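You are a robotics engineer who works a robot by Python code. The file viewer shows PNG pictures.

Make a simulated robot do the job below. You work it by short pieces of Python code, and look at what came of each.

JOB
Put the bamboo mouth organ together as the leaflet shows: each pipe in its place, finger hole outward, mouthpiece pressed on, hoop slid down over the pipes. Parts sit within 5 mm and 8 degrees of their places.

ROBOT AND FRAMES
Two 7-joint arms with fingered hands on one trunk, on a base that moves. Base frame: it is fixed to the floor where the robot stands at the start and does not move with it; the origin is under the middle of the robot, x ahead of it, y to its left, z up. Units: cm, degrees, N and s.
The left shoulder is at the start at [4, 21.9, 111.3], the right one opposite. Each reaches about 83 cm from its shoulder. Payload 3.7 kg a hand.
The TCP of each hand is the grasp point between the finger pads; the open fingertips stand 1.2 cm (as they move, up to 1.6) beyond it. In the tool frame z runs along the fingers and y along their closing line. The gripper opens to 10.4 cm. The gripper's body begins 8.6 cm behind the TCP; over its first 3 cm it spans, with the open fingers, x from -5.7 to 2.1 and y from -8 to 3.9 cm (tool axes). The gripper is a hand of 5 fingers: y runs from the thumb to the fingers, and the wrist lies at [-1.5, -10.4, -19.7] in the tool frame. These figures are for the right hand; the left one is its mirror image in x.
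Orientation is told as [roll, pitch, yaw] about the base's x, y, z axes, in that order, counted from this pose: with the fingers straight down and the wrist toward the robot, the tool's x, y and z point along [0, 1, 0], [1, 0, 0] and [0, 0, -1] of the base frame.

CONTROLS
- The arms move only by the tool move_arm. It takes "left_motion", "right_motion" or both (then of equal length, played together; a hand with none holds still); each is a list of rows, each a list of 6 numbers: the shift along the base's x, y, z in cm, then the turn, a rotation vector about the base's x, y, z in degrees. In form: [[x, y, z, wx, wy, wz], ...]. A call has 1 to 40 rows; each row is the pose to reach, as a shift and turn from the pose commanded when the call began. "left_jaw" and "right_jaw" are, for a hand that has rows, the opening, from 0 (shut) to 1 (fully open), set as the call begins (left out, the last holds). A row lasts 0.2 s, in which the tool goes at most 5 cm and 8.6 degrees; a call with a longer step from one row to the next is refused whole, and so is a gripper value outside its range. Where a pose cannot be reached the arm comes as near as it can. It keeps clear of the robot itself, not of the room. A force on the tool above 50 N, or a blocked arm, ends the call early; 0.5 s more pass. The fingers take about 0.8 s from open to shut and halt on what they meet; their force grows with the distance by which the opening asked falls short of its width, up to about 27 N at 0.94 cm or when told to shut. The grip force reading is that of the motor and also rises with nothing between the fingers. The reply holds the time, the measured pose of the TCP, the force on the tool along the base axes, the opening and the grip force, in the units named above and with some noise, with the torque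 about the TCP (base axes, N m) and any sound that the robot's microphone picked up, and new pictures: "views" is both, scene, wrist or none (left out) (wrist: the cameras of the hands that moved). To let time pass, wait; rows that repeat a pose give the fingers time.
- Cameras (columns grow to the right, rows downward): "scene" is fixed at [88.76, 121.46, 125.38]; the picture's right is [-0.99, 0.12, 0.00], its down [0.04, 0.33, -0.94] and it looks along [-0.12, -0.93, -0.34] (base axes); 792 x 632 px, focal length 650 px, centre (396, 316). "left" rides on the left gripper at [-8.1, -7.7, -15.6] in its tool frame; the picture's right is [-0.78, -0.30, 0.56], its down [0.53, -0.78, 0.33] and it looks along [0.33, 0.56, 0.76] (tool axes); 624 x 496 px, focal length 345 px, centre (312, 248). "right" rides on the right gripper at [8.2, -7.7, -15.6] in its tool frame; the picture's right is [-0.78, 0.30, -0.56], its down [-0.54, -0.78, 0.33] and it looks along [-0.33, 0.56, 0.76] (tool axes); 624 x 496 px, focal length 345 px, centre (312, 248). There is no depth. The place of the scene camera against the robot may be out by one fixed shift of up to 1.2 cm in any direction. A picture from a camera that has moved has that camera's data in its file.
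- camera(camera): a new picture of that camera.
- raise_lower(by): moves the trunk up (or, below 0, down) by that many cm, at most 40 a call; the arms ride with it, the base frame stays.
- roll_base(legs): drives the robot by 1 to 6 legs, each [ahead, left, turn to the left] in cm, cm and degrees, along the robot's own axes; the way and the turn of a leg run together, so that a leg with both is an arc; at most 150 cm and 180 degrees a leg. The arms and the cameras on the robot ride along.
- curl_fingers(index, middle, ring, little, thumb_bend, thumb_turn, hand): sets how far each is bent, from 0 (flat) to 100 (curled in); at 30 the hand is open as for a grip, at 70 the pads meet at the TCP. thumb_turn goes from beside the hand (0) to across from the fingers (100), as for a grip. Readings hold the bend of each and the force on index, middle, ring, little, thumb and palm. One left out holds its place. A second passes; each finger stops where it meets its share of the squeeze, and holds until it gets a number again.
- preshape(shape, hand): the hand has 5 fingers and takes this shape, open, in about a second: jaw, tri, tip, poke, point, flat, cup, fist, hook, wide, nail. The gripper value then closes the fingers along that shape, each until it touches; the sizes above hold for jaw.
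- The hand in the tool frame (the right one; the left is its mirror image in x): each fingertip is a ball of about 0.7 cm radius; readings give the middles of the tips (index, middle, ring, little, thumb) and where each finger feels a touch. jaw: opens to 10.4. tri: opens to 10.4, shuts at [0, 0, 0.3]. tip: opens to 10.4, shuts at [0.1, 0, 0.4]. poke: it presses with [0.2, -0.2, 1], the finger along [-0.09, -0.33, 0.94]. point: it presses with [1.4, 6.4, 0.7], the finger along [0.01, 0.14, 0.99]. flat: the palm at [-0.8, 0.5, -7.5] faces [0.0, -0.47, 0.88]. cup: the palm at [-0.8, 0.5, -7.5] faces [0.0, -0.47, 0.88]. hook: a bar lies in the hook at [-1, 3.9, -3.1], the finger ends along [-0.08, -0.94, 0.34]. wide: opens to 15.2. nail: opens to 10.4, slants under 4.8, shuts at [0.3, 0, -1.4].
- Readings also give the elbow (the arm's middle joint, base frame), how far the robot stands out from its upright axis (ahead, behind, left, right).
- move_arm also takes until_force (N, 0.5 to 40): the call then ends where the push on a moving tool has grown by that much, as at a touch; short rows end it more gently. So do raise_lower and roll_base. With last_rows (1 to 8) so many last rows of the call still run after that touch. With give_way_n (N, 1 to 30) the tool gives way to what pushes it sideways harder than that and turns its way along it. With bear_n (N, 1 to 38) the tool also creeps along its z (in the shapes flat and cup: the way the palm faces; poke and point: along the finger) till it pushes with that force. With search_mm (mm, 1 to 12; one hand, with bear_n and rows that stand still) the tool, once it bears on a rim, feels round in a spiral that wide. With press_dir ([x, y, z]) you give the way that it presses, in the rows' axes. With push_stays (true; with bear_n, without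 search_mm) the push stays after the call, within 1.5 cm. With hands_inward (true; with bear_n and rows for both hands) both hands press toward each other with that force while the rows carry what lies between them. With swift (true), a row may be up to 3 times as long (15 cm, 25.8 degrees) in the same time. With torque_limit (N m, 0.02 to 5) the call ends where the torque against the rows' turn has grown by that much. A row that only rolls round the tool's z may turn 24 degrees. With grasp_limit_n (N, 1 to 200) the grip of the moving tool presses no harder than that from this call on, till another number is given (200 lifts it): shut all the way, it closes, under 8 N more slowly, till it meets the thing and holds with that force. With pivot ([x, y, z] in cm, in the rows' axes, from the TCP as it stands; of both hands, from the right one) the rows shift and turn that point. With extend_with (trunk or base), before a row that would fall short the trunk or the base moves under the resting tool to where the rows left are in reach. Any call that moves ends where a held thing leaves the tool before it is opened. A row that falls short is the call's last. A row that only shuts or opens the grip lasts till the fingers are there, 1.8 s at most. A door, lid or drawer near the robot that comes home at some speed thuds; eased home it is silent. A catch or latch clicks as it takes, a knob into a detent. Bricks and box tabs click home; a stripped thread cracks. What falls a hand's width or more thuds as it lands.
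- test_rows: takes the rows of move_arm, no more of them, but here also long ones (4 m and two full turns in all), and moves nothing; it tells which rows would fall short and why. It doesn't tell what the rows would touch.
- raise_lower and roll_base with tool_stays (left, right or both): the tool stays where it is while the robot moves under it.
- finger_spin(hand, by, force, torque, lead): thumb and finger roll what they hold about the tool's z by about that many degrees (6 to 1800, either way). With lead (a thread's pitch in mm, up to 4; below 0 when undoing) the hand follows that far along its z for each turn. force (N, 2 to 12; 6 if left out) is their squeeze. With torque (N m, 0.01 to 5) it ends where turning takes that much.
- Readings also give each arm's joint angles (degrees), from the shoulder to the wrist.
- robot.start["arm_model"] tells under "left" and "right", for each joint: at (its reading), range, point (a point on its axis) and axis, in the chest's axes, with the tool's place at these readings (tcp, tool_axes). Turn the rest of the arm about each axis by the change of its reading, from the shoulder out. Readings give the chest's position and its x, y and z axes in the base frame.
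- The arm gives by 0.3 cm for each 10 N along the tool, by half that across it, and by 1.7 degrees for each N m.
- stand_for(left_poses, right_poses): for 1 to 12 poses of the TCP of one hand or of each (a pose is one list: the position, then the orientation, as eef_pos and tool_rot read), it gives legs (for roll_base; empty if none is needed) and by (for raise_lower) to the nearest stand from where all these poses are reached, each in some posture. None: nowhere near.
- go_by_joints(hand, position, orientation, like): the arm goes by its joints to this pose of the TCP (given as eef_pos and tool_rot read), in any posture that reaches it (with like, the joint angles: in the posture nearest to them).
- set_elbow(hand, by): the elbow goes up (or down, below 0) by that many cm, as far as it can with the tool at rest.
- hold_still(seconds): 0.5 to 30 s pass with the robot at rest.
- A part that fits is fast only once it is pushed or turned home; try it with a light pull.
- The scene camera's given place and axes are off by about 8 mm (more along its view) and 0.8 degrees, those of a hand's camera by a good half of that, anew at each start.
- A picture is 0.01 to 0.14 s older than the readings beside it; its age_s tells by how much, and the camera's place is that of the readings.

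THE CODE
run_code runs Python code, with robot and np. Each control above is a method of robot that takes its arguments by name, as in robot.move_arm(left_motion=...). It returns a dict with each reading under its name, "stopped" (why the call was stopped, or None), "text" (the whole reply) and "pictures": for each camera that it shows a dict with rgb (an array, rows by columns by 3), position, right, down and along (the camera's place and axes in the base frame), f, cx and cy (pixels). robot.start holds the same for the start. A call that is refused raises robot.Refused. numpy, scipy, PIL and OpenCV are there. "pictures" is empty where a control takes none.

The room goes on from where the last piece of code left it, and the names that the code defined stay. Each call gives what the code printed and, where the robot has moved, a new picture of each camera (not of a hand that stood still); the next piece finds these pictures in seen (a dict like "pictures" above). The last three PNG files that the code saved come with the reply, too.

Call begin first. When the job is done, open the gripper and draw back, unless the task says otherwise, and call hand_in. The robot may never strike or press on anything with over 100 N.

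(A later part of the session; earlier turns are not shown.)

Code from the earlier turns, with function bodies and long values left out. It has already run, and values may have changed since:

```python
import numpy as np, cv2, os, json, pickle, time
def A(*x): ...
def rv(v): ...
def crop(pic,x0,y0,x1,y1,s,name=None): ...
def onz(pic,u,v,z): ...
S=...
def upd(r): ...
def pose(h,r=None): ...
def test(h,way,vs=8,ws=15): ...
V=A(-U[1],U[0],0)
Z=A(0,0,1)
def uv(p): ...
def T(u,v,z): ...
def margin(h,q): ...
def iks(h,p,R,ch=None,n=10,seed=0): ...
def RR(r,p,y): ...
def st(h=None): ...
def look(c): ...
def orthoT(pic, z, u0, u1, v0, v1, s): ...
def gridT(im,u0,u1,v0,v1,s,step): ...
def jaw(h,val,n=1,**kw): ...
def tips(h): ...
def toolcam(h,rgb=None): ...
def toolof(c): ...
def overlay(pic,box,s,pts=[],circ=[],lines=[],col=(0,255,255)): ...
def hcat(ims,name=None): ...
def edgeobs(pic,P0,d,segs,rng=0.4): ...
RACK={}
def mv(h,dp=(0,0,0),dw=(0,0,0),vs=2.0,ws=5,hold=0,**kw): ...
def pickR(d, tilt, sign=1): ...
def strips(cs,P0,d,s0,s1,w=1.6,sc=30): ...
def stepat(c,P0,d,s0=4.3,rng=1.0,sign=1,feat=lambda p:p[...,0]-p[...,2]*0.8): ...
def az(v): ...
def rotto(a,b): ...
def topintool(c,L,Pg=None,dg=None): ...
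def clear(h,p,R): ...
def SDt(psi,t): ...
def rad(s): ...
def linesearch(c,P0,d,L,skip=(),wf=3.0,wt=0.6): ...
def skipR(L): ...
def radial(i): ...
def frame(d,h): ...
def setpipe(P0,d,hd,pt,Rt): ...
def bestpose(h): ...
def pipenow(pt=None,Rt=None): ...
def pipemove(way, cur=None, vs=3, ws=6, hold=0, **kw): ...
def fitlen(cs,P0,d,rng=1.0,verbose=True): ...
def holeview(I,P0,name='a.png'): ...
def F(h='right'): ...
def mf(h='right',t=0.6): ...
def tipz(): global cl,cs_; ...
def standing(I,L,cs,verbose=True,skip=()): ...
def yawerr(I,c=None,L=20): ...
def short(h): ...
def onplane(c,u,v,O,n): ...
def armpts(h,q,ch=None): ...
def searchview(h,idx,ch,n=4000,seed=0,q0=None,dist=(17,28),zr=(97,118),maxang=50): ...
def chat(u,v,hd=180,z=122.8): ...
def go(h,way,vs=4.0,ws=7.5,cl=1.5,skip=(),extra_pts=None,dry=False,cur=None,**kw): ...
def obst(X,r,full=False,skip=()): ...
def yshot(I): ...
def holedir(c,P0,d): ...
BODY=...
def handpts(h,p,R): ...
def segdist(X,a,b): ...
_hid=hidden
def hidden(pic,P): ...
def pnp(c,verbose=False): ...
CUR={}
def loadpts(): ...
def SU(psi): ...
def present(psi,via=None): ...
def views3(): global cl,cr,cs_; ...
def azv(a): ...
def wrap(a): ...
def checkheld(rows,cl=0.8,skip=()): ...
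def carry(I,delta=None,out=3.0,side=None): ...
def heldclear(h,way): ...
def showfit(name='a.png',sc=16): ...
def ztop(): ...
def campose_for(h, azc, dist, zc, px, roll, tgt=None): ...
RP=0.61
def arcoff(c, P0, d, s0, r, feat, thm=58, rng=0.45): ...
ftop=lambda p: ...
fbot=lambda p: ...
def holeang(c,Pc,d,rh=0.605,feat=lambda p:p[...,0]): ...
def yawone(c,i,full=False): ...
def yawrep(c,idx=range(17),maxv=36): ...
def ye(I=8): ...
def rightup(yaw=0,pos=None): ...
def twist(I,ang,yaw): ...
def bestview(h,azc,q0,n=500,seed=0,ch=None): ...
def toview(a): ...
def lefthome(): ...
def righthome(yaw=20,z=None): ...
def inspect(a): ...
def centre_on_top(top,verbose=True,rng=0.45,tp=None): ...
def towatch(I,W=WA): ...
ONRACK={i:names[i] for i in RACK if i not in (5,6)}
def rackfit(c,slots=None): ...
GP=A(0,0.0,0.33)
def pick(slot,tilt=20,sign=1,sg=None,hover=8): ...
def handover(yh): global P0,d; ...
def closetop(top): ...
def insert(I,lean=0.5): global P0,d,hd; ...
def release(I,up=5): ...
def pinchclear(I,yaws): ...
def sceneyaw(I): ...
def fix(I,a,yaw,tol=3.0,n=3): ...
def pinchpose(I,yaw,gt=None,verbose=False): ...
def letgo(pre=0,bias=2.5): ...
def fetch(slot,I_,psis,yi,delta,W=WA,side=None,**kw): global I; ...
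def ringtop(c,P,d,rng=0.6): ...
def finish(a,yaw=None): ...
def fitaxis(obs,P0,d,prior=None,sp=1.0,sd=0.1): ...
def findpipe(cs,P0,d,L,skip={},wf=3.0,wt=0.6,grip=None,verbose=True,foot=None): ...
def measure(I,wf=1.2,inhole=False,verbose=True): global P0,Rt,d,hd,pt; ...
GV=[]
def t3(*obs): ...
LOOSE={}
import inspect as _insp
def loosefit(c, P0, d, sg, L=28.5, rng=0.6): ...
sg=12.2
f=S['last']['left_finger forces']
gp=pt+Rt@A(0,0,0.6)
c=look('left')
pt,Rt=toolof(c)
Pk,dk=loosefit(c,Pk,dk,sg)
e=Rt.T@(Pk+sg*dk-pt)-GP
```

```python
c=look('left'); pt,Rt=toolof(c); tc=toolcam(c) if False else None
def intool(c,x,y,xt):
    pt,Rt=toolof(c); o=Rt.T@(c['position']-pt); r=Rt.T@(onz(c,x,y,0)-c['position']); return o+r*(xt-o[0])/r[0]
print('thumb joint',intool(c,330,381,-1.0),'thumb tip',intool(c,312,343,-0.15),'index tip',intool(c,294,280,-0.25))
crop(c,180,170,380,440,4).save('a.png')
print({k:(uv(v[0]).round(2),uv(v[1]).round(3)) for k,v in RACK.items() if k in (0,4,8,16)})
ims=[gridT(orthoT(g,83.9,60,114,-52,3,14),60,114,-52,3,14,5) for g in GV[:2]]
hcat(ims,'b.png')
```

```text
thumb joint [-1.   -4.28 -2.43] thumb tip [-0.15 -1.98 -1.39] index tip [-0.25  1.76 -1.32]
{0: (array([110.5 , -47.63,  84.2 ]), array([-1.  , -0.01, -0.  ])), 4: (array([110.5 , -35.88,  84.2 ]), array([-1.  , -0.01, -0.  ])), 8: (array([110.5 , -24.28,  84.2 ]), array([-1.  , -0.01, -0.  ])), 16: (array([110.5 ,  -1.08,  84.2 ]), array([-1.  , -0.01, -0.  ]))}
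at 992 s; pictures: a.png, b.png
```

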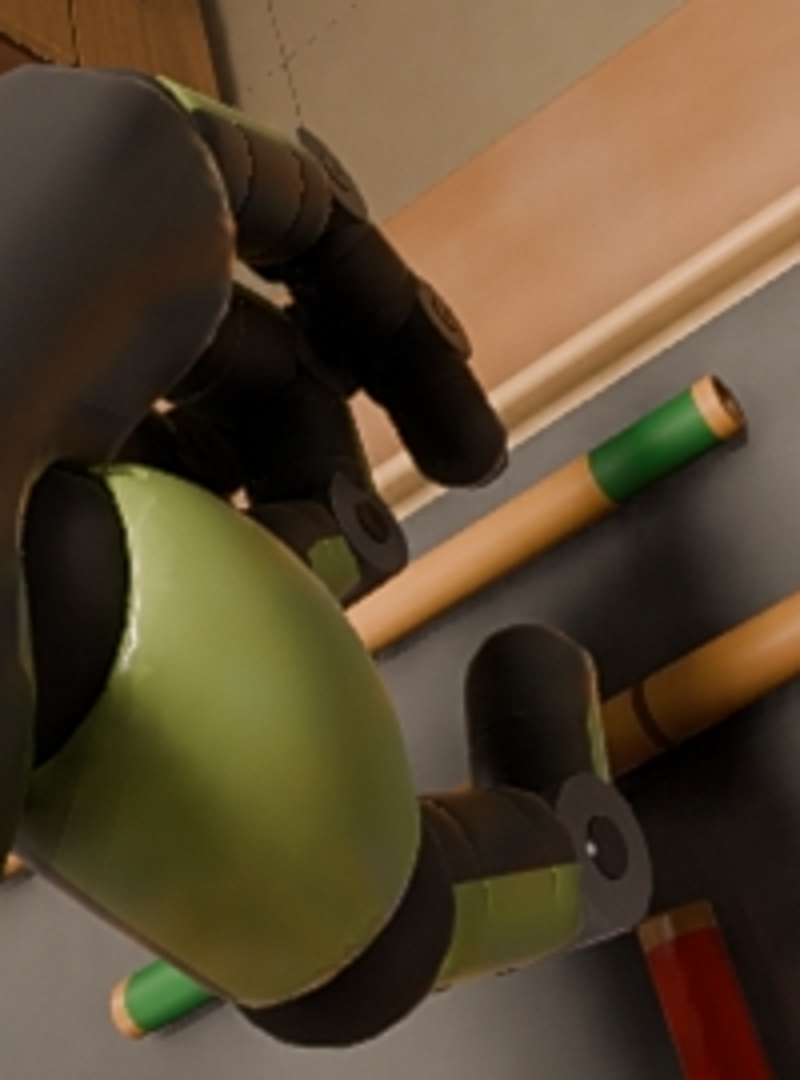

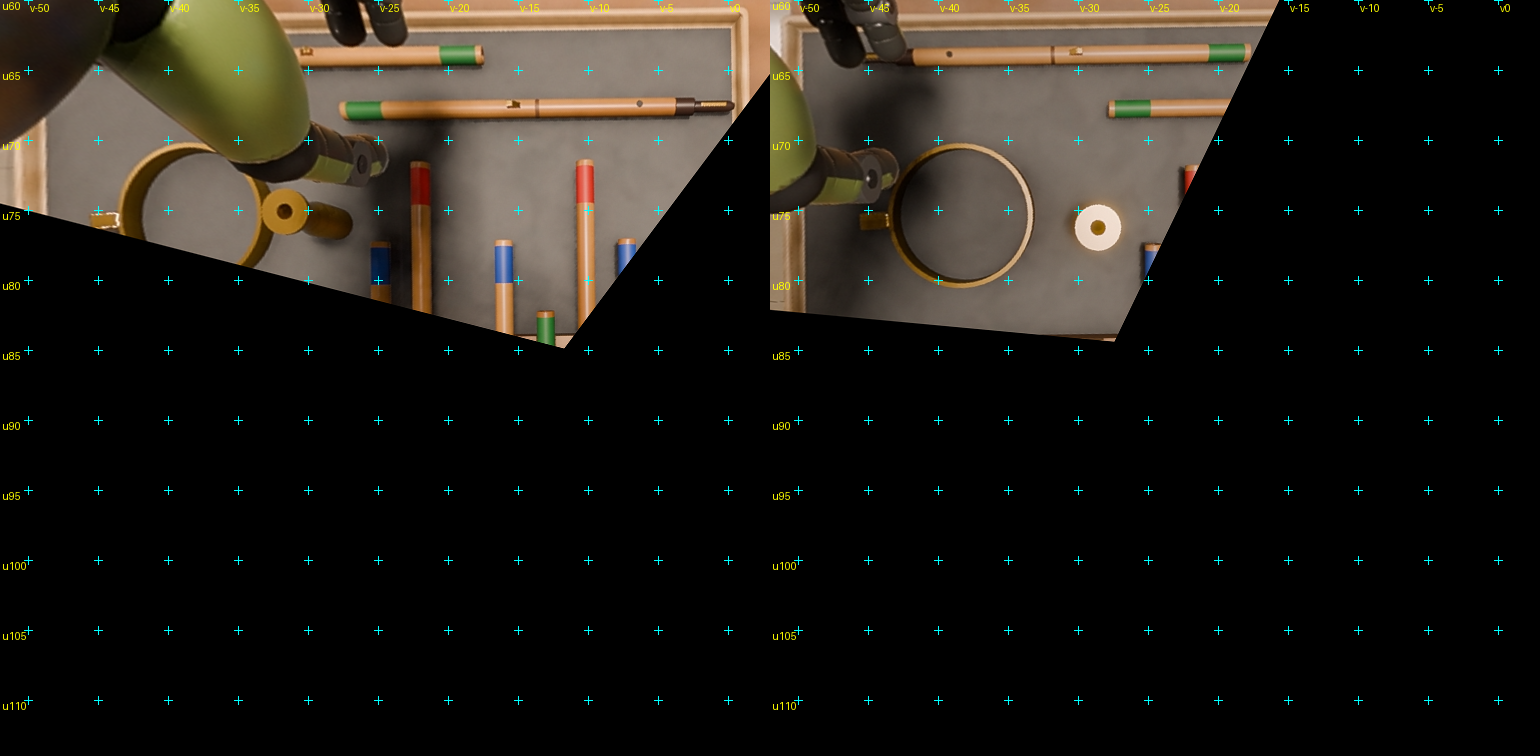

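```python
_handpts0=handpts
def handpts(h,p,R):
    if S['last'][h+'_shape']!='nail': return _handpts0(h,p,R)
    o=min(S['last'][h+'_opening'],4.8)/2-1.15
    X=[(0.25,1.84+o,-1.4,0.78),(0.3,3.0+o,-2.6,0.82),(0.7,4.0+o/2,-4.6,0.9),(0.15,-1.9-o,-1.5,0.88),(0.1,-4.3-o*.8,-2.43,1.0),(0.2,-4.6-o/2,-4.2,1.1),(-1,0,-3.1,0.8),(-1,1.6,-3.1,0.8),(-1,3.2,-3.1,0.85)]
    X=A(X+BODY); return p+(X[:,:3]*(A(-1,1,1) if h=='left' else 1))@R.T,X[:,3]
p,R=pose('left')
way=[(A(p[0],p[1],93),R),(T(80,-28,93),RR(0,0,-35)),(T(96,-36,93),RR(0,0,-90)),(T(96,-36,90),RR(0,0,-90))]
go('left',way,vs=2.5,ws=6); st('left')
print(test('left',[(T(96,-36,82.7),RR(0,0,-90))]))
c=look('left'); gridT(orthoT(c,84.0,76,114,-52,-14,26),76,114,-52,-14,26,2).save('a.png')
```

```text
left uv [ 96.07 -36.18  89.94] rpy [  0.1  -0.4 -89.8] F [ 0.5 -0.6  0.1] op 2.41 q [ 70 126 -92 103 138 -59 -83] elb [120. -57. 120.]
every row is in reach
left fingertips at the last pose, as now bent (base frame): [[101.9, -2.6, 84.0], [101.6, -5.1, 87.3], [100.2, -5.9, 88.1], [99.0, -6.4, 88.7], [103.2, -6.3, 84.1]]
at 997 s; pictures: scene, left, a.png
```

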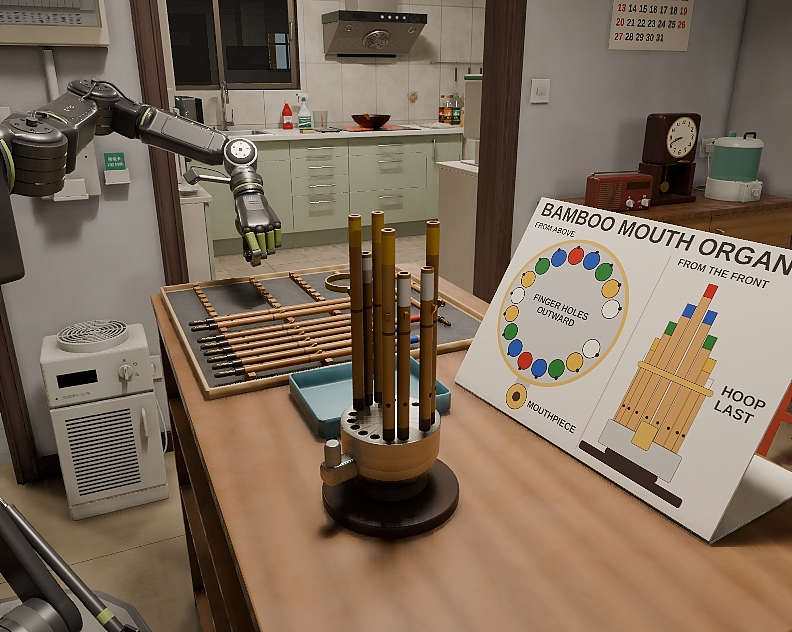

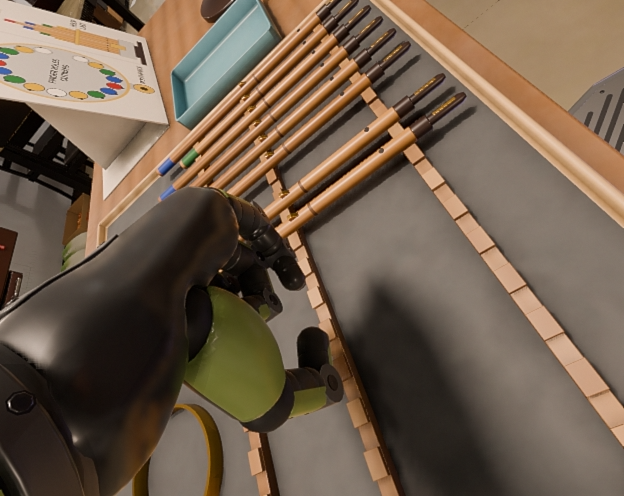

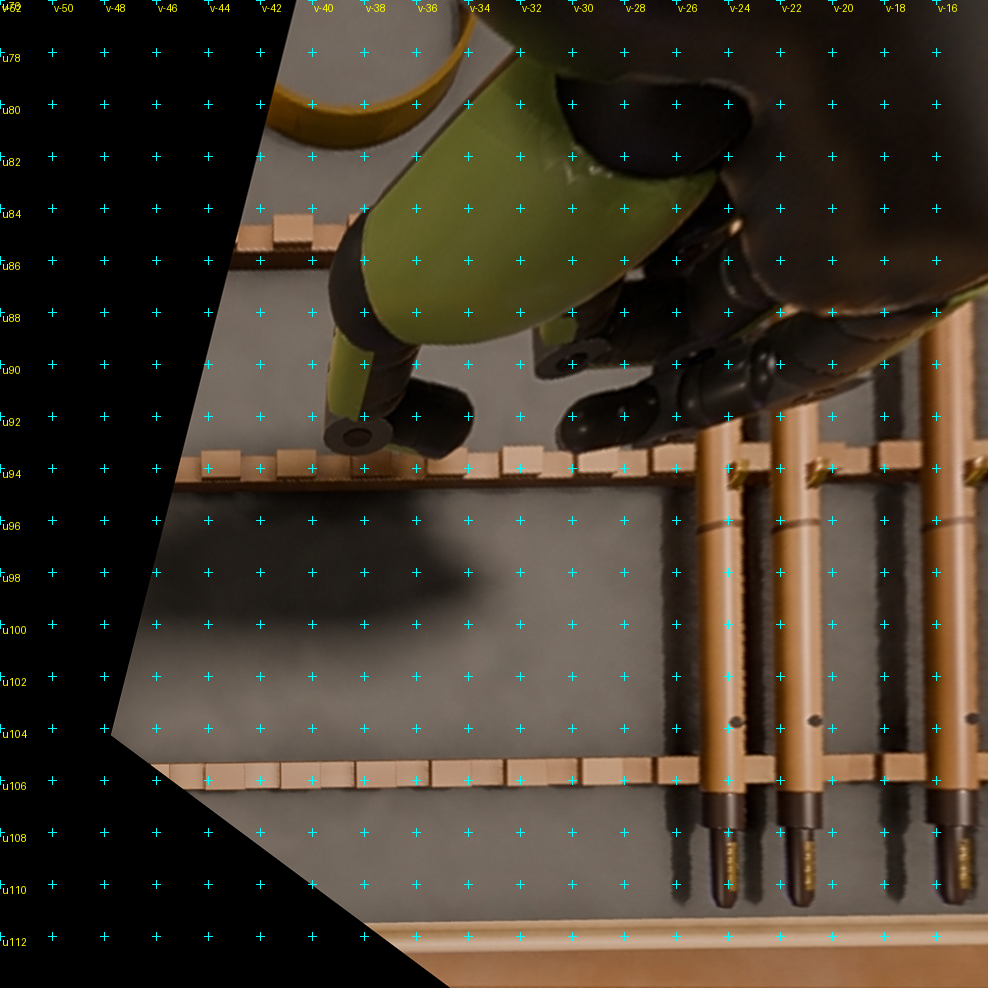

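```python
GN=A(-0.2,-0.03,-1.3)   # pipe axis in the left nail pinch
def naildown(P0,d,sg,sign=1,h='left',gn=GN):
    Rp=pickR(d,0,sign); p=P0+sg*d-Rp@gn
    p0,R0_=pose(h)
    go(h,([(p+Z*8,Rp)] if np.linalg.norm(p0-p)>7 else [])+[(p+Z*2.8,Rp)],vs=2,cl=-1.5)
    for rest in (1.0,0.0):
        c=look(h); pt,Rt=toolof(c); P0,d=loosefit(c,P0,d,sg); e=Rt.T@(P0+sg*d-pt)-gn; print('off',e.round(2))
        if np.abs(e[:2]).max()>0.8: raise RuntimeError('moved')
        if rest: r=mv(h,Rt@A(e[0],e[1],e[2]-rest),vs=0.5,until_force=3,hold=1); assert not r['stopped']
        else: mv(h,Rt@A(0,e[1],0),hold=0); r=mv(h,Rt@A(0,0,e[2]+0.3),vs=0.2,until_force=2,hold=1)
    c=look(h); pt,Rt=toolof(c); P0,d=loosefit(c,P0,d,sg); print('in tool',(Rt.T@(P0+sg*d-pt)).round(2),S['last'][h+'_finger forces'],S['last'].get(h+'_touch'))
    return P0,d
go('left',[(T(96,-36,93),RR(0,0,-90)),(T(80,-28,93),RR(0,0,-35)),(T(68,-19,92),RR(0,0,0))],vs=2.5,ws=6)
sg=12.0
Pk,dk=naildown(Pk,dk,sg); st('left')
```

```text
loose n 9 res 0.0
off [-0.15  0.14  2.93]
loose n 6 res 0.0
off [ 0.07 -0.13  0.8 ]
STOPPED stopped in row 7 (left hand): the force on the tool changed by as much as was asked; the commanded pose now lies on the row's line, as far along as the tool got
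loose n 5 res 0.0
in tool [-0.07 -0.01 -1.24] [2.2, 0.1, 0.0, 0.0, 0.1, 0.1] [[-0.61, 1.5, -0.79], None, None, None, None]
left uv [ 68.24 -19.19  81.93] rpy [ 0.2 -0.1  1.4] F [-0.7 -1.2  2.6] op 2.33 q [-65 121  15  65  85 -28  71] elb [100. -32. 119.]
at 1007 s; pictures: scene, left
```

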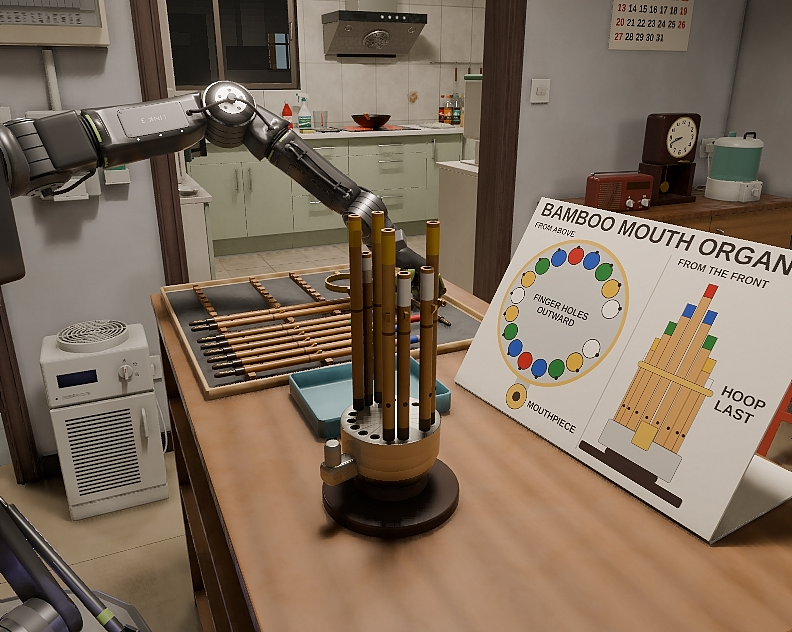

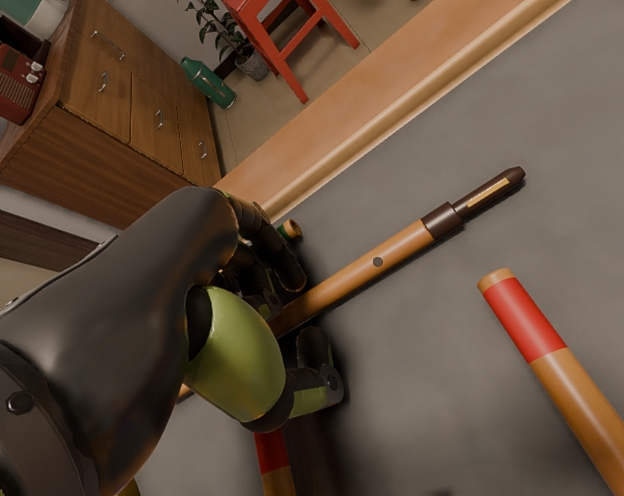

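```python
r=upd(robot.move_arm(left_motion=[[0]*6]*4,left_jaw=0,grasp_limit_n=5,bear_n=3)); print(r['stopped'],short('left'),r.get('left_touch')); st('left')
c0=look('left')
r=mv('left',Z*1.3,vs=0.65,hold=2); print(short('left'),r.get('left_touch')); st('left')
c=look('left'); pt,Rt=toolof(c); gp=pt+Rt@A(-0.1,0,-1.3)
hcat([overlay(c0,(150,120,600,470),1.8,lines=[[Pk,Pk+28.5*dk]]),overlay(c,(150,120,600,470),1.8,lines=[[gp-sg*Rt[:,0],gp+(28.5-sg)*Rt[:,0]]])],'a.png')
crop(look('scene'),340,260,480,360,6).save('b.png')
```

```text
None op 0.88 gf 4.9 ff [6.7, 4.5] [[-0.4, 1.04, -1.4], [-0.27, -1.28, -1.52]] [[-0.34, 0.88, -1.18], None, None, None, [-0.33, -0.72, -1.56]]
left uv [ 68.03 -19.06  81.9 ] rpy [ 0.1 -0.1  1.4] F [-0.4  0.5  2.2] op 0.88 q [-65 121  15  65  85 -27  71] elb [ 99. -32. 119.]
op 0.84 gf 5.0 ff [3.8, 3.8] [[-0.26, 0.95, -1.38], [-0.27, -1.28, -1.52]] [[-0.28, 0.53, -1.42], None, None, None, [-0.3, -0.69, -1.36]]
left uv [ 68.21 -19.19  82.99] rpy [0.2 0.  1.4] F [-0.2  0.4  0.4] op 0.84 q [-63 120  15  66  85 -29  70] elb [100. -32. 119.]
at 1010 s; pictures: scene, left, a.png, b.png
```

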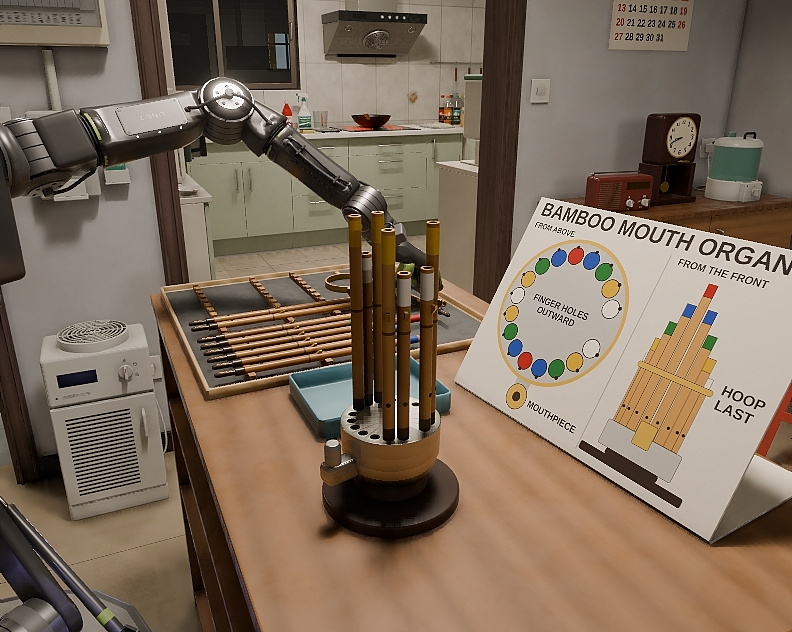

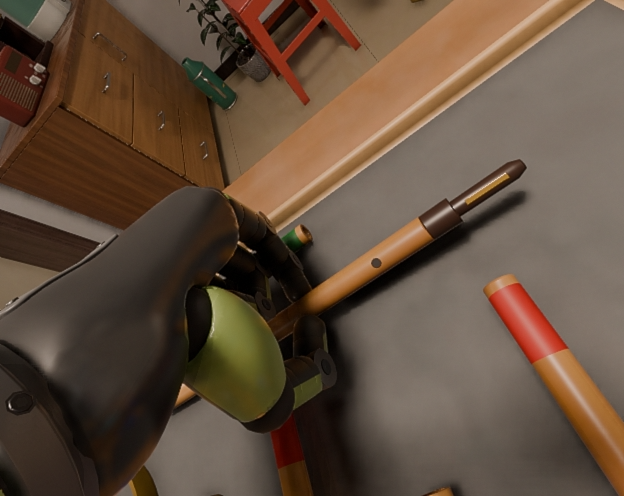

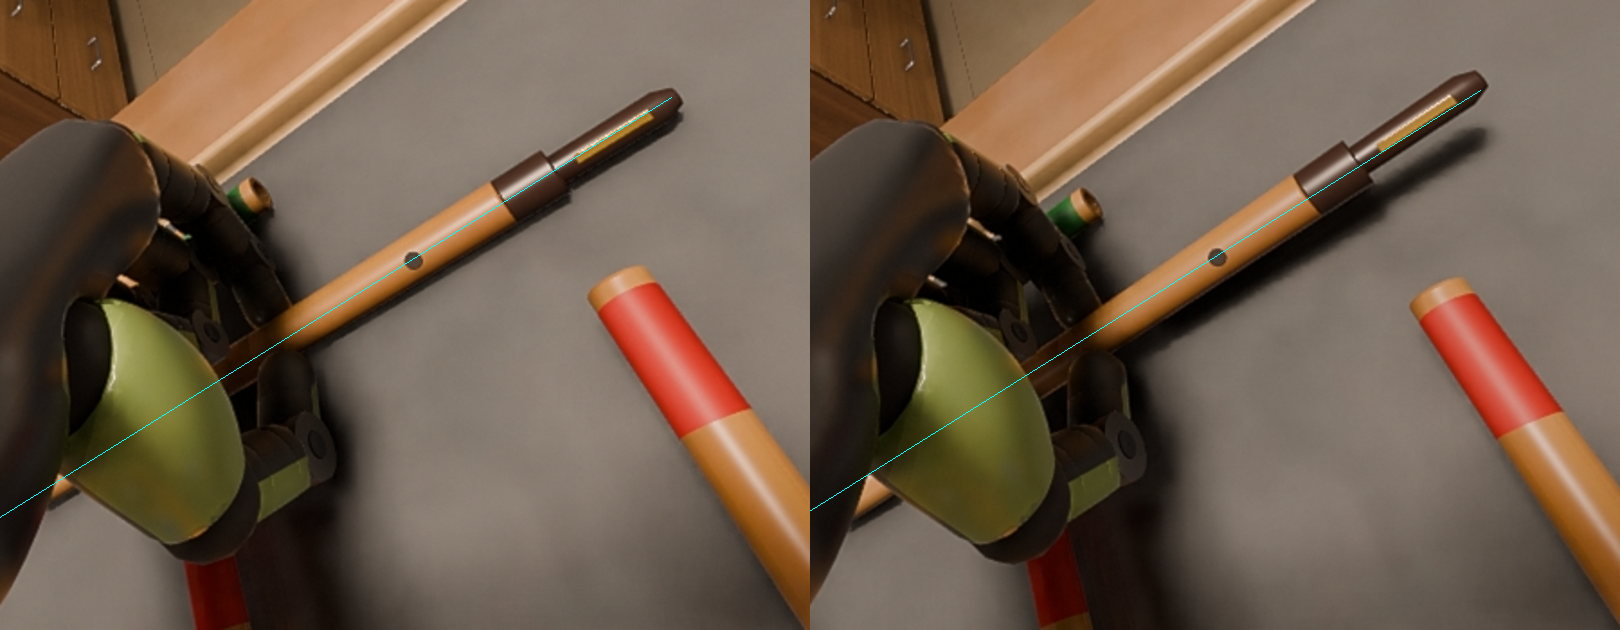

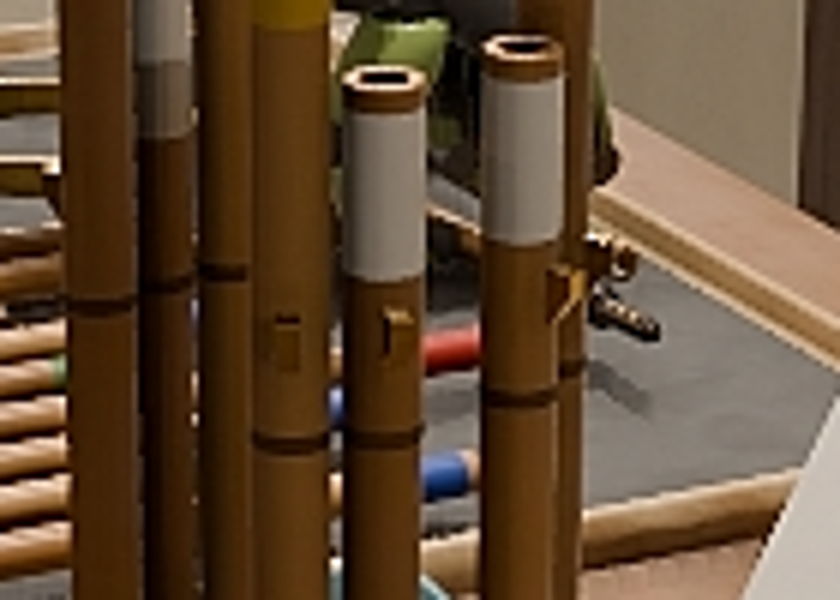

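```python
def heldtilt(sg,sign=1,h='left',a0=0,gn=A(-0.2,-0.12,-1.4),L=28.5):
    c=look(h); pt,Rt=toolof(c); g=pt+Rt@gn; best=None
    for a in np.arange(a0-9,a0+9.1,1.5):
        dd=Rt@A(sign*np.cos(np.radians(a)),0,np.sin(np.radians(a)))
        ob=[o for o in edgeobs(c,g-sg*dd,dd,[(s,s+1.0,RP) for s in np.arange(4.6,L-1.5,1.0)],0.3) if o['q']>1.0 and abs(o['w']-1.23)<0.25]
        if len(ob)<3: continue
        s_=A([o['s']-sg for o in ob]); cc=A([o['c']/(o['n']@Rt[:,2]) for o in ob]); k,b=np.polyfit(s_,cc,1); sc=sum(o['q'] for o in ob)
        if best is None or sc>best[0]: best=(sc,a+np.degrees(k),b,len(ob),a+np.degrees((s_@cc)/(s_@s_)))
    print('tilt (top down +) %.1f / %.1f, z off %.2f n %d'%(best[1],best[4],best[2],best[3])); return best[4]
heldtilt(sg)
mv('left',-dk*5,vs=0.6,hold=1); heldtilt(sg); print(short('left'))
r=mv('left',-Z*1.6,vs=0.3,until_force=1.5,hold=1); heldtilt(sg)
jaw('left',0.22,n=2); mv('left',Z*2.8,vs=0.7,hold=1)
c=look('left'); Pk,dk=loosefit(c,Pk-dk*5,dk,sg); print(uv(Pk),uv(dk))
sg=14.3; Pk,dk=naildown(Pk,dk,sg+0.1)
r=upd(robot.move_arm(left_motion=[[0]*6]*4,left_jaw=0,grasp_limit_n=5,bear_n=3)); print(r['stopped'],short('left'),r.get('left_touch'))
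heldtilt(sg)
r=mv('left',Z*1.3,vs=0.65,hold=2); print(short('left'),r.get('left_touch')); heldtilt(sg); mf('left',2); heldtilt(sg)
```

```text
tilt (top down +) 3.8 / 2.3, z off 0.14 n 5
tilt (top down +) 3.8 / 2.5, z off 0.12 n 5
op 0.84 gf 5.5 ff [3.8, 3.8] [[-0.26, 0.95, -1.38], [-0.27, -1.28, -1.52]]
tilt (top down +) 3.1 / 1.5, z off 0.14 n 5
loose n 11 res 0.0
[67.93 -2.01 83.15] [ 0.02 -1.    0.  ]
loose n 10 res 0.01
off [-0.12  0.04  2.53]
loose n 7 res 0.0
off [0.12 0.07 1.14]
STOPPED stopped in row 8 (left hand): the force on the tool changed by as much as was asked; the commanded pose now lies on the row's line, as far along as the tool got
loose n 7 res 0.0
in tool [ 0.01 -0.15 -1.28] [0.7, 0.2, 0.1, 0.1, 0.1, 0.0] [[-0.6, 1.52, -0.63], None, None, None, None]
None op 0.79 gf 5.1 ff [7.6, 4.7] [[-0.41, 1.03, -1.49], [-0.33, -1.33, -1.44]] [[-0.47, 0.8, -1.1], None, None, None, [-0.3, -0.77, -1.53]]
tilt (top down +) -5.0 / -6.4, z off 0.17 n 7
op 0.71 gf 5.1 ff [4.3, 4.3] [[-0.41, 1.03, -1.49], [-0.33, -1.33, -1.44]] [[-0.39, 0.5, -1.36], None, None, None, [-0.35, -0.78, -1.51]]
tilt (top down +) -3.5 / -5.1, z off 0.19 n 7
tilt (top down +) -3.5 / -5.1, z off 0.19 n 7
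at 1026 s; pictures: scene, left
```

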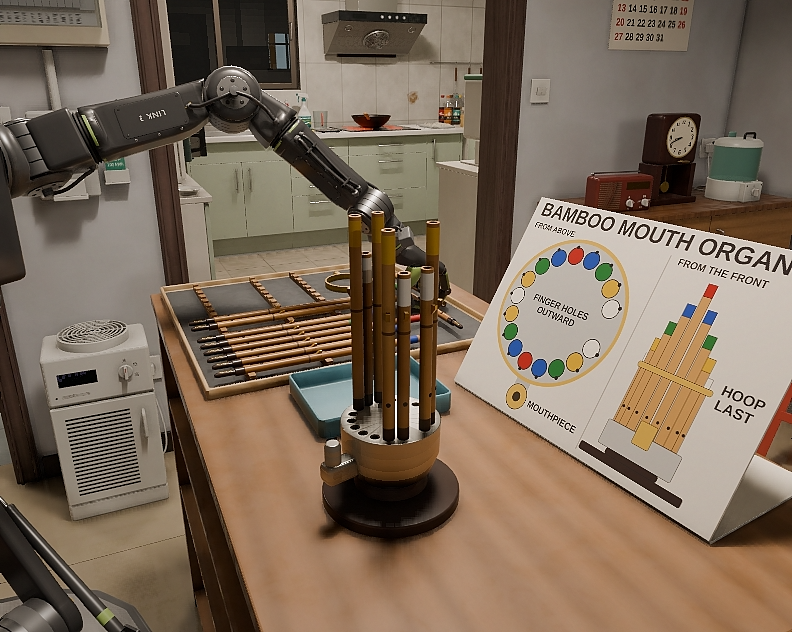

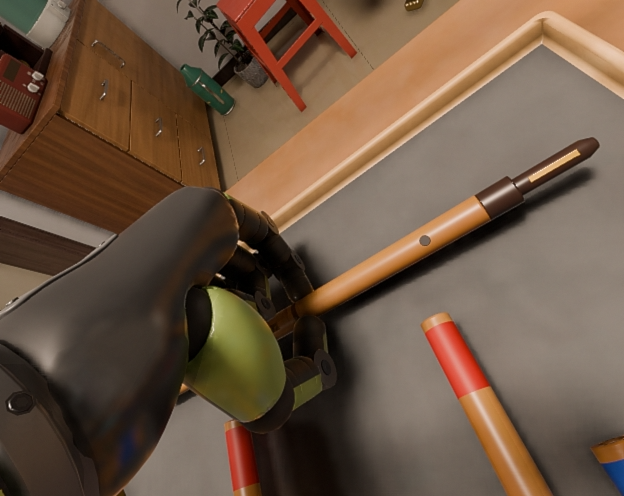

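```python
CUR.clear(); CUR.update(col='G',L=28.5,sg=sg,sign=1)
mv('left',Z*2.5,vs=0.6,hold=1); a1=heldtilt(sg,a0=-4); print(short('left'))
mv('left',Z*5.5,vs=0.8,hold=1); a2=heldtilt(sg,a0=-4); print(short('left'))
assert abs(a2-a1)<1.5
lp=np.array([GN+A(s-sg,0,0) for s in np.linspace(0,28.5,14)])
go('left',[(T(80,-26,92),RR(0,0,-35)),(T(96,-33,92),RR(0,0,-90))],vs=1.5,ws=3,extra_pts=lp); heldtilt(sg,a0=-4); print(short('left')); st('left')
cl,cs_=look('left'),look('scene'); pt,Rt=toolof(cl); gp=pt+Rt@A(-0.3,-0.12,-1.4)
P0,d=findpipe([cl,cs_],gp-sg*Rt[:,0],Rt[:,0],28.5,dict(scene=[(sg-3,sg+3)],left=[(sg-1.5,sg+9)]),wf=1.5,wt=1.5,grip=(sg,gp,0.15))
print('d in tool',(Rt.T@d).round(3),'grip',(Rt.T@(P0+sg*d-pt)).round(2))
hcat(strips([cl,cs_],P0,d,-2,30,2.0,20),'a.png')
```

```text
tilt (top down +) 3.2 / 1.5, z off 0.20 n 7
op 0.80 gf 5.1 ff [4.8, 4.7] [[-0.35, 0.88, -1.42], [-0.43, -1.42, -1.45]]
tilt (top down +) 3.3 / 1.7, z off 0.20 n 7
op 0.80 gf 4.7 ff [4.8, 4.9] [[-0.35, 0.88, -1.42], [-0.43, -1.42, -1.45]]
tilt (top down +) -3.6 / -5.7, z off 0.25 n 7
op 0.73 gf 5.0 ff [4.5, 4.6] [[-0.35, 0.88, -1.42], [-0.34, -1.4, -1.54]]
left uv [ 95.94 -32.88  92.06] rpy [ -0.2   0.  -90. ] F [-0.2 -0.1  0.5] op 0.73 q [ 63 125 -83 106 140 -57 -78] elb [119. -56. 121.]
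fit left 8/8 right 0/0 scene 15/16 tip [110.55 -33.79  93.96] tilt [-57.2   3. ]
d in tool [1.   0.05 0.03] grip [-0.32 -0.18 -1.34]
at 1037 s; pictures: scene, left, a.png
```

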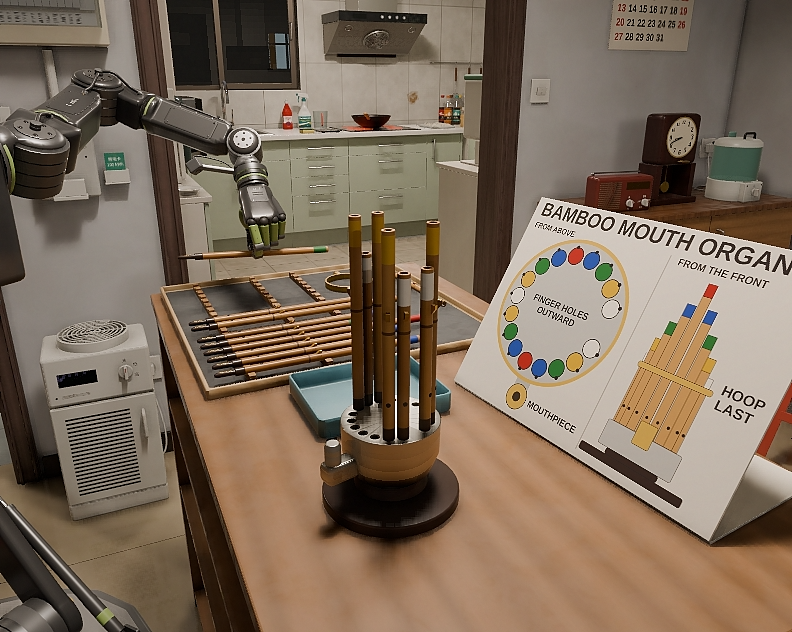

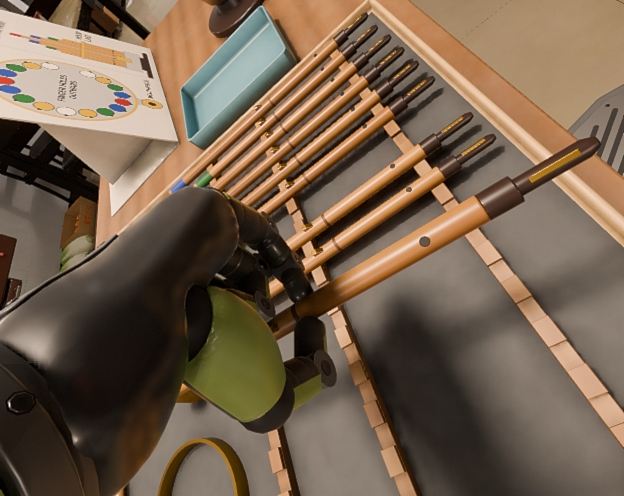

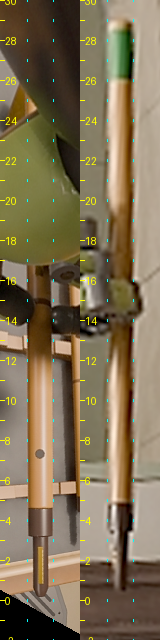

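```python
def heldfit(h,gn,verbose=True):
    L,sg,sign=CUR['L'],CUR['sg'],CUR['sign']
    cl,cs_=look(h),look('scene'); pt,Rt=toolof(cl); gp=pt+Rt@gn
    dd=Rt@CUR.get('dt',A(sign,0,0))
    P0,d=findpipe([cl,cs_],gp-sg*dd,dd,L,{'scene':[(sg-3,sg+3)],h:[(sg-1.5,sg+9)] if sign*(1 if h=='left' else -1)>0 else [(sg-9,sg+1.5)]},wf=1.2,wt=1.2,grip=(sg,gp,0.1),verbose=verbose)
    if not _hid(cl,P0+4.4*d): P0=fitlen([cl],P0,d,verbose=False)
    CUR['dt']=Rt.T@d
    return P0,d,pt,Rt,cl
def lay(slot,h='left',gn=A(-0.3,-0.18,-1.34),tilt=10,opento=0.22,fitrack=True):
    L,sg,sign=CUR['L'],CUR['sg'],CUR['sign']; Pr,dr=RACK[slot]
    for k,hz in enumerate((2.5,1.0,0.75)):
        P0,d,pt,Rt,c=heldfit(h,gn)
        dv=dz=0
        if fitrack and k>0:
            try: (dv,dz),R_,res=rackfit(c); print(' rack dv %.2f dz %.2f n %d'%(dv,dz,len(R_)))
            except Exception as e: print('no rackfit')
        Rp=pickR(dr,tilt,sign); Rn=rv(rotto(Rp@CUR['dt'],dr))@Rp; g=Rt.T@(P0+sg*d-pt)
        tg=Pr+V*dv+Z*dz+sg*dr
        print(' pipe-slot: tip',uv(P0-Pr).round(2),'top',uv(P0+L*d-Pr-L*dr).round(2))
        go(h,[(tg+Z*hz-Rn@g,Rn)],vs=0.9,ws=2.5,cl=-2.5,cur=(pt,Rt)); mv(h,hold=1)
    r=mv(h,-Z*1.1,vs=0.15,until_force=1.5,hold=1)
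    P0,d,pt,Rt,c=heldfit(h,gn); print(' laid: tip',uv(P0-Pr).round(2),'top',uv(P0+L*d-Pr-L*dr).round(2),short(h))
    return P0,d
P0,d=lay(5)
crop(look('left'),150,100,624,496,2.5).save('a.png'); crop(look('scene'),170,250,370,370,6).save('b.png')
```

```text
fit left 8/8 right 0/0 scene 14/16 tip [110.55 -33.78  93.96] tilt [-57.2   2.9]
 pipe-slot: tip [-0.19 -0.79  9.75] top [-0.13  1.01  8.7 ]
fit left 8/8 right 0/0 scene 15/15 tip [110.76 -32.56  86.72] tilt [-57.2  -2.7]
 rack dv -0.04 dz 0.04 n 6
 pipe-slot: tip [0.07 0.41 2.52] top [ 0.1  -0.61  2.56]
fit left 8/8 right 0/0 scene 14/16 tip [110.66 -32.87  85.16] tilt [-57.3  -0.6]
 rack dv 0.03 dz 0.12 n 6
 pipe-slot: tip [-0.03  0.11  0.96] top [-0.03  0.17  1.05]
STOPPED stopped in row 8 (left hand): the force on the tool changed by as much as was asked; the commanded pose now lies on the row's line, as far along as the tool got
fit left 8/8 right 0/0 scene 12/16 tip [110.68 -33.09  84.25] tilt [-57.3  -0.6]
 laid: tip [-0.   -0.11  0.05] top [-0.   -0.09  0.09] op 0.73 gf 4.9 ff [4.6, 4.6] [[-0.35, 0.88, -1.42], [-0.34, -1.4, -1.54]]
at 1044 s; pictures: scene, left, a.png, b.png
```

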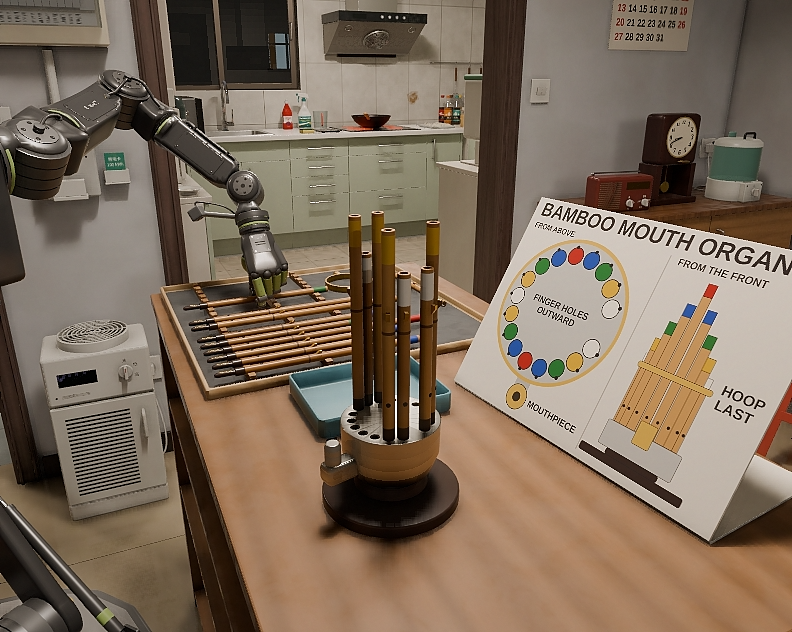

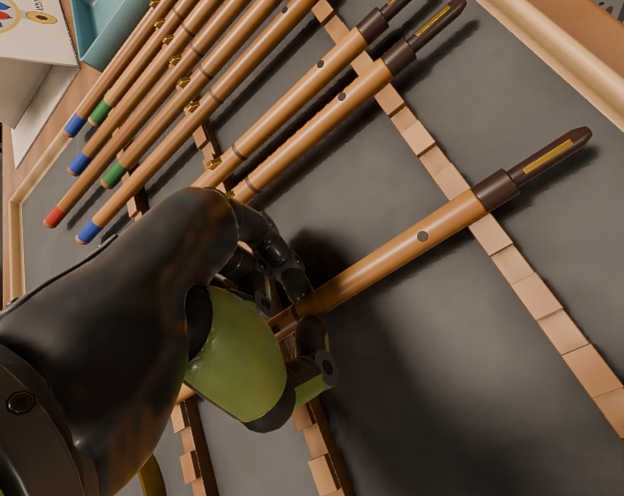

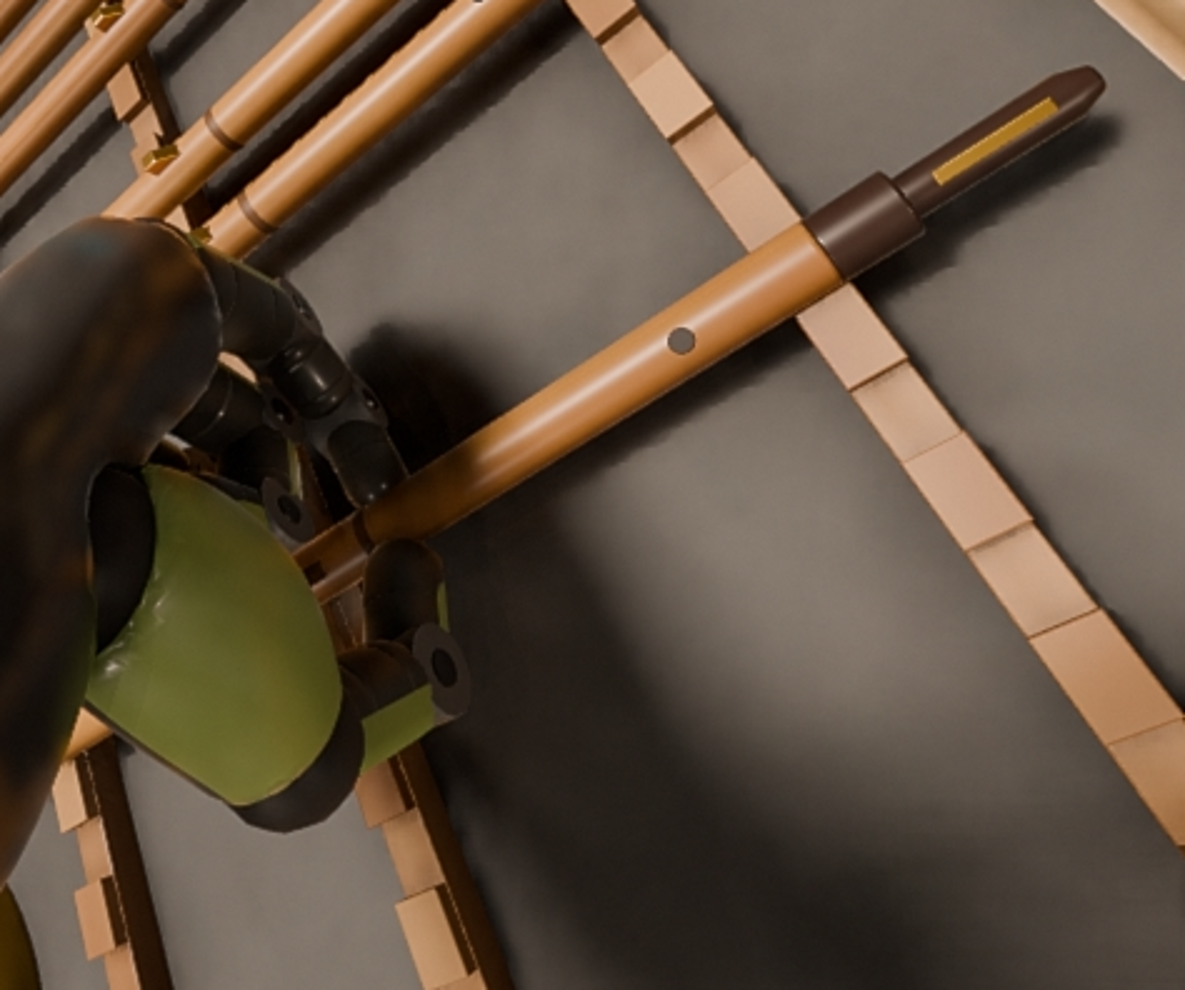

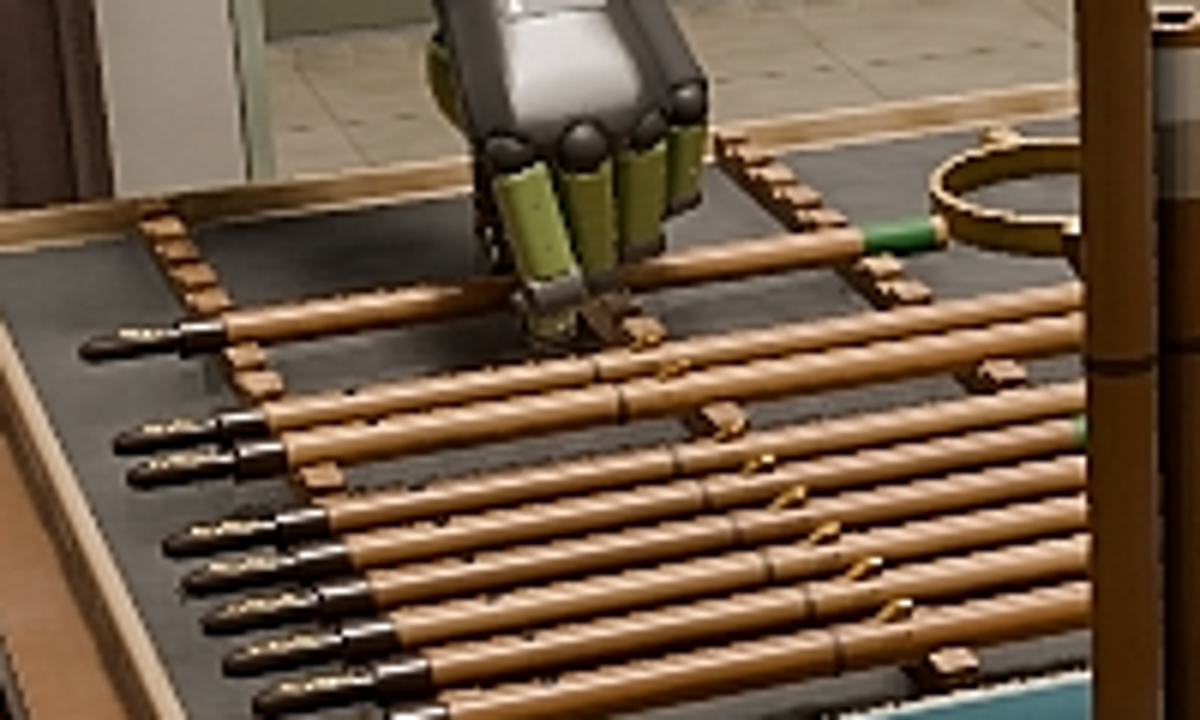

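```python
jaw('left',0.22,n=2); mv('left',Z*7,vs=1); ONRACK[5]='G'; CUR.clear(); del LOOSE['a']
c=look('left'); print(rackfit(c))
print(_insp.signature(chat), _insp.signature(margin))
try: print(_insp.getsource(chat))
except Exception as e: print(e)
print(iks('left',T(96,-39,83),RR(0,0,-90),n=3))
print({k:[j['range'] for j in (v['joints'] if 'joints' in v else v)] for k,v in robot.start['arm_model'].items() if k=='left'} if False else robot.start['arm_model']['left'].keys() if isinstance(robot.start['arm_model']['left'],dict) else '')
```

```text
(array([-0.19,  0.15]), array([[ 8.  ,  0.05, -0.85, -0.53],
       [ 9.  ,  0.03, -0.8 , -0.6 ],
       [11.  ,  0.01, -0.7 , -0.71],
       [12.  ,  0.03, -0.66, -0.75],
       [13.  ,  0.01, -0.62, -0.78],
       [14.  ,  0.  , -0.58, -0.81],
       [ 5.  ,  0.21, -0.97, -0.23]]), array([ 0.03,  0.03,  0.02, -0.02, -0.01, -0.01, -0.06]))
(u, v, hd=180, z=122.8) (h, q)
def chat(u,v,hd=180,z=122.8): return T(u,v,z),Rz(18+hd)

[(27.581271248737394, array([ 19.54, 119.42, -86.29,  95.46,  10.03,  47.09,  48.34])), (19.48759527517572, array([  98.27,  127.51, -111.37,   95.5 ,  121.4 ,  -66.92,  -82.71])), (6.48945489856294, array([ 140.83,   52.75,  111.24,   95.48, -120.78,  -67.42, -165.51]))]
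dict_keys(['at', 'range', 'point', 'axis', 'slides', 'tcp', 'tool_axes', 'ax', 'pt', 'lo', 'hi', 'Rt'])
at 1048 s; pictures: scene, left
```

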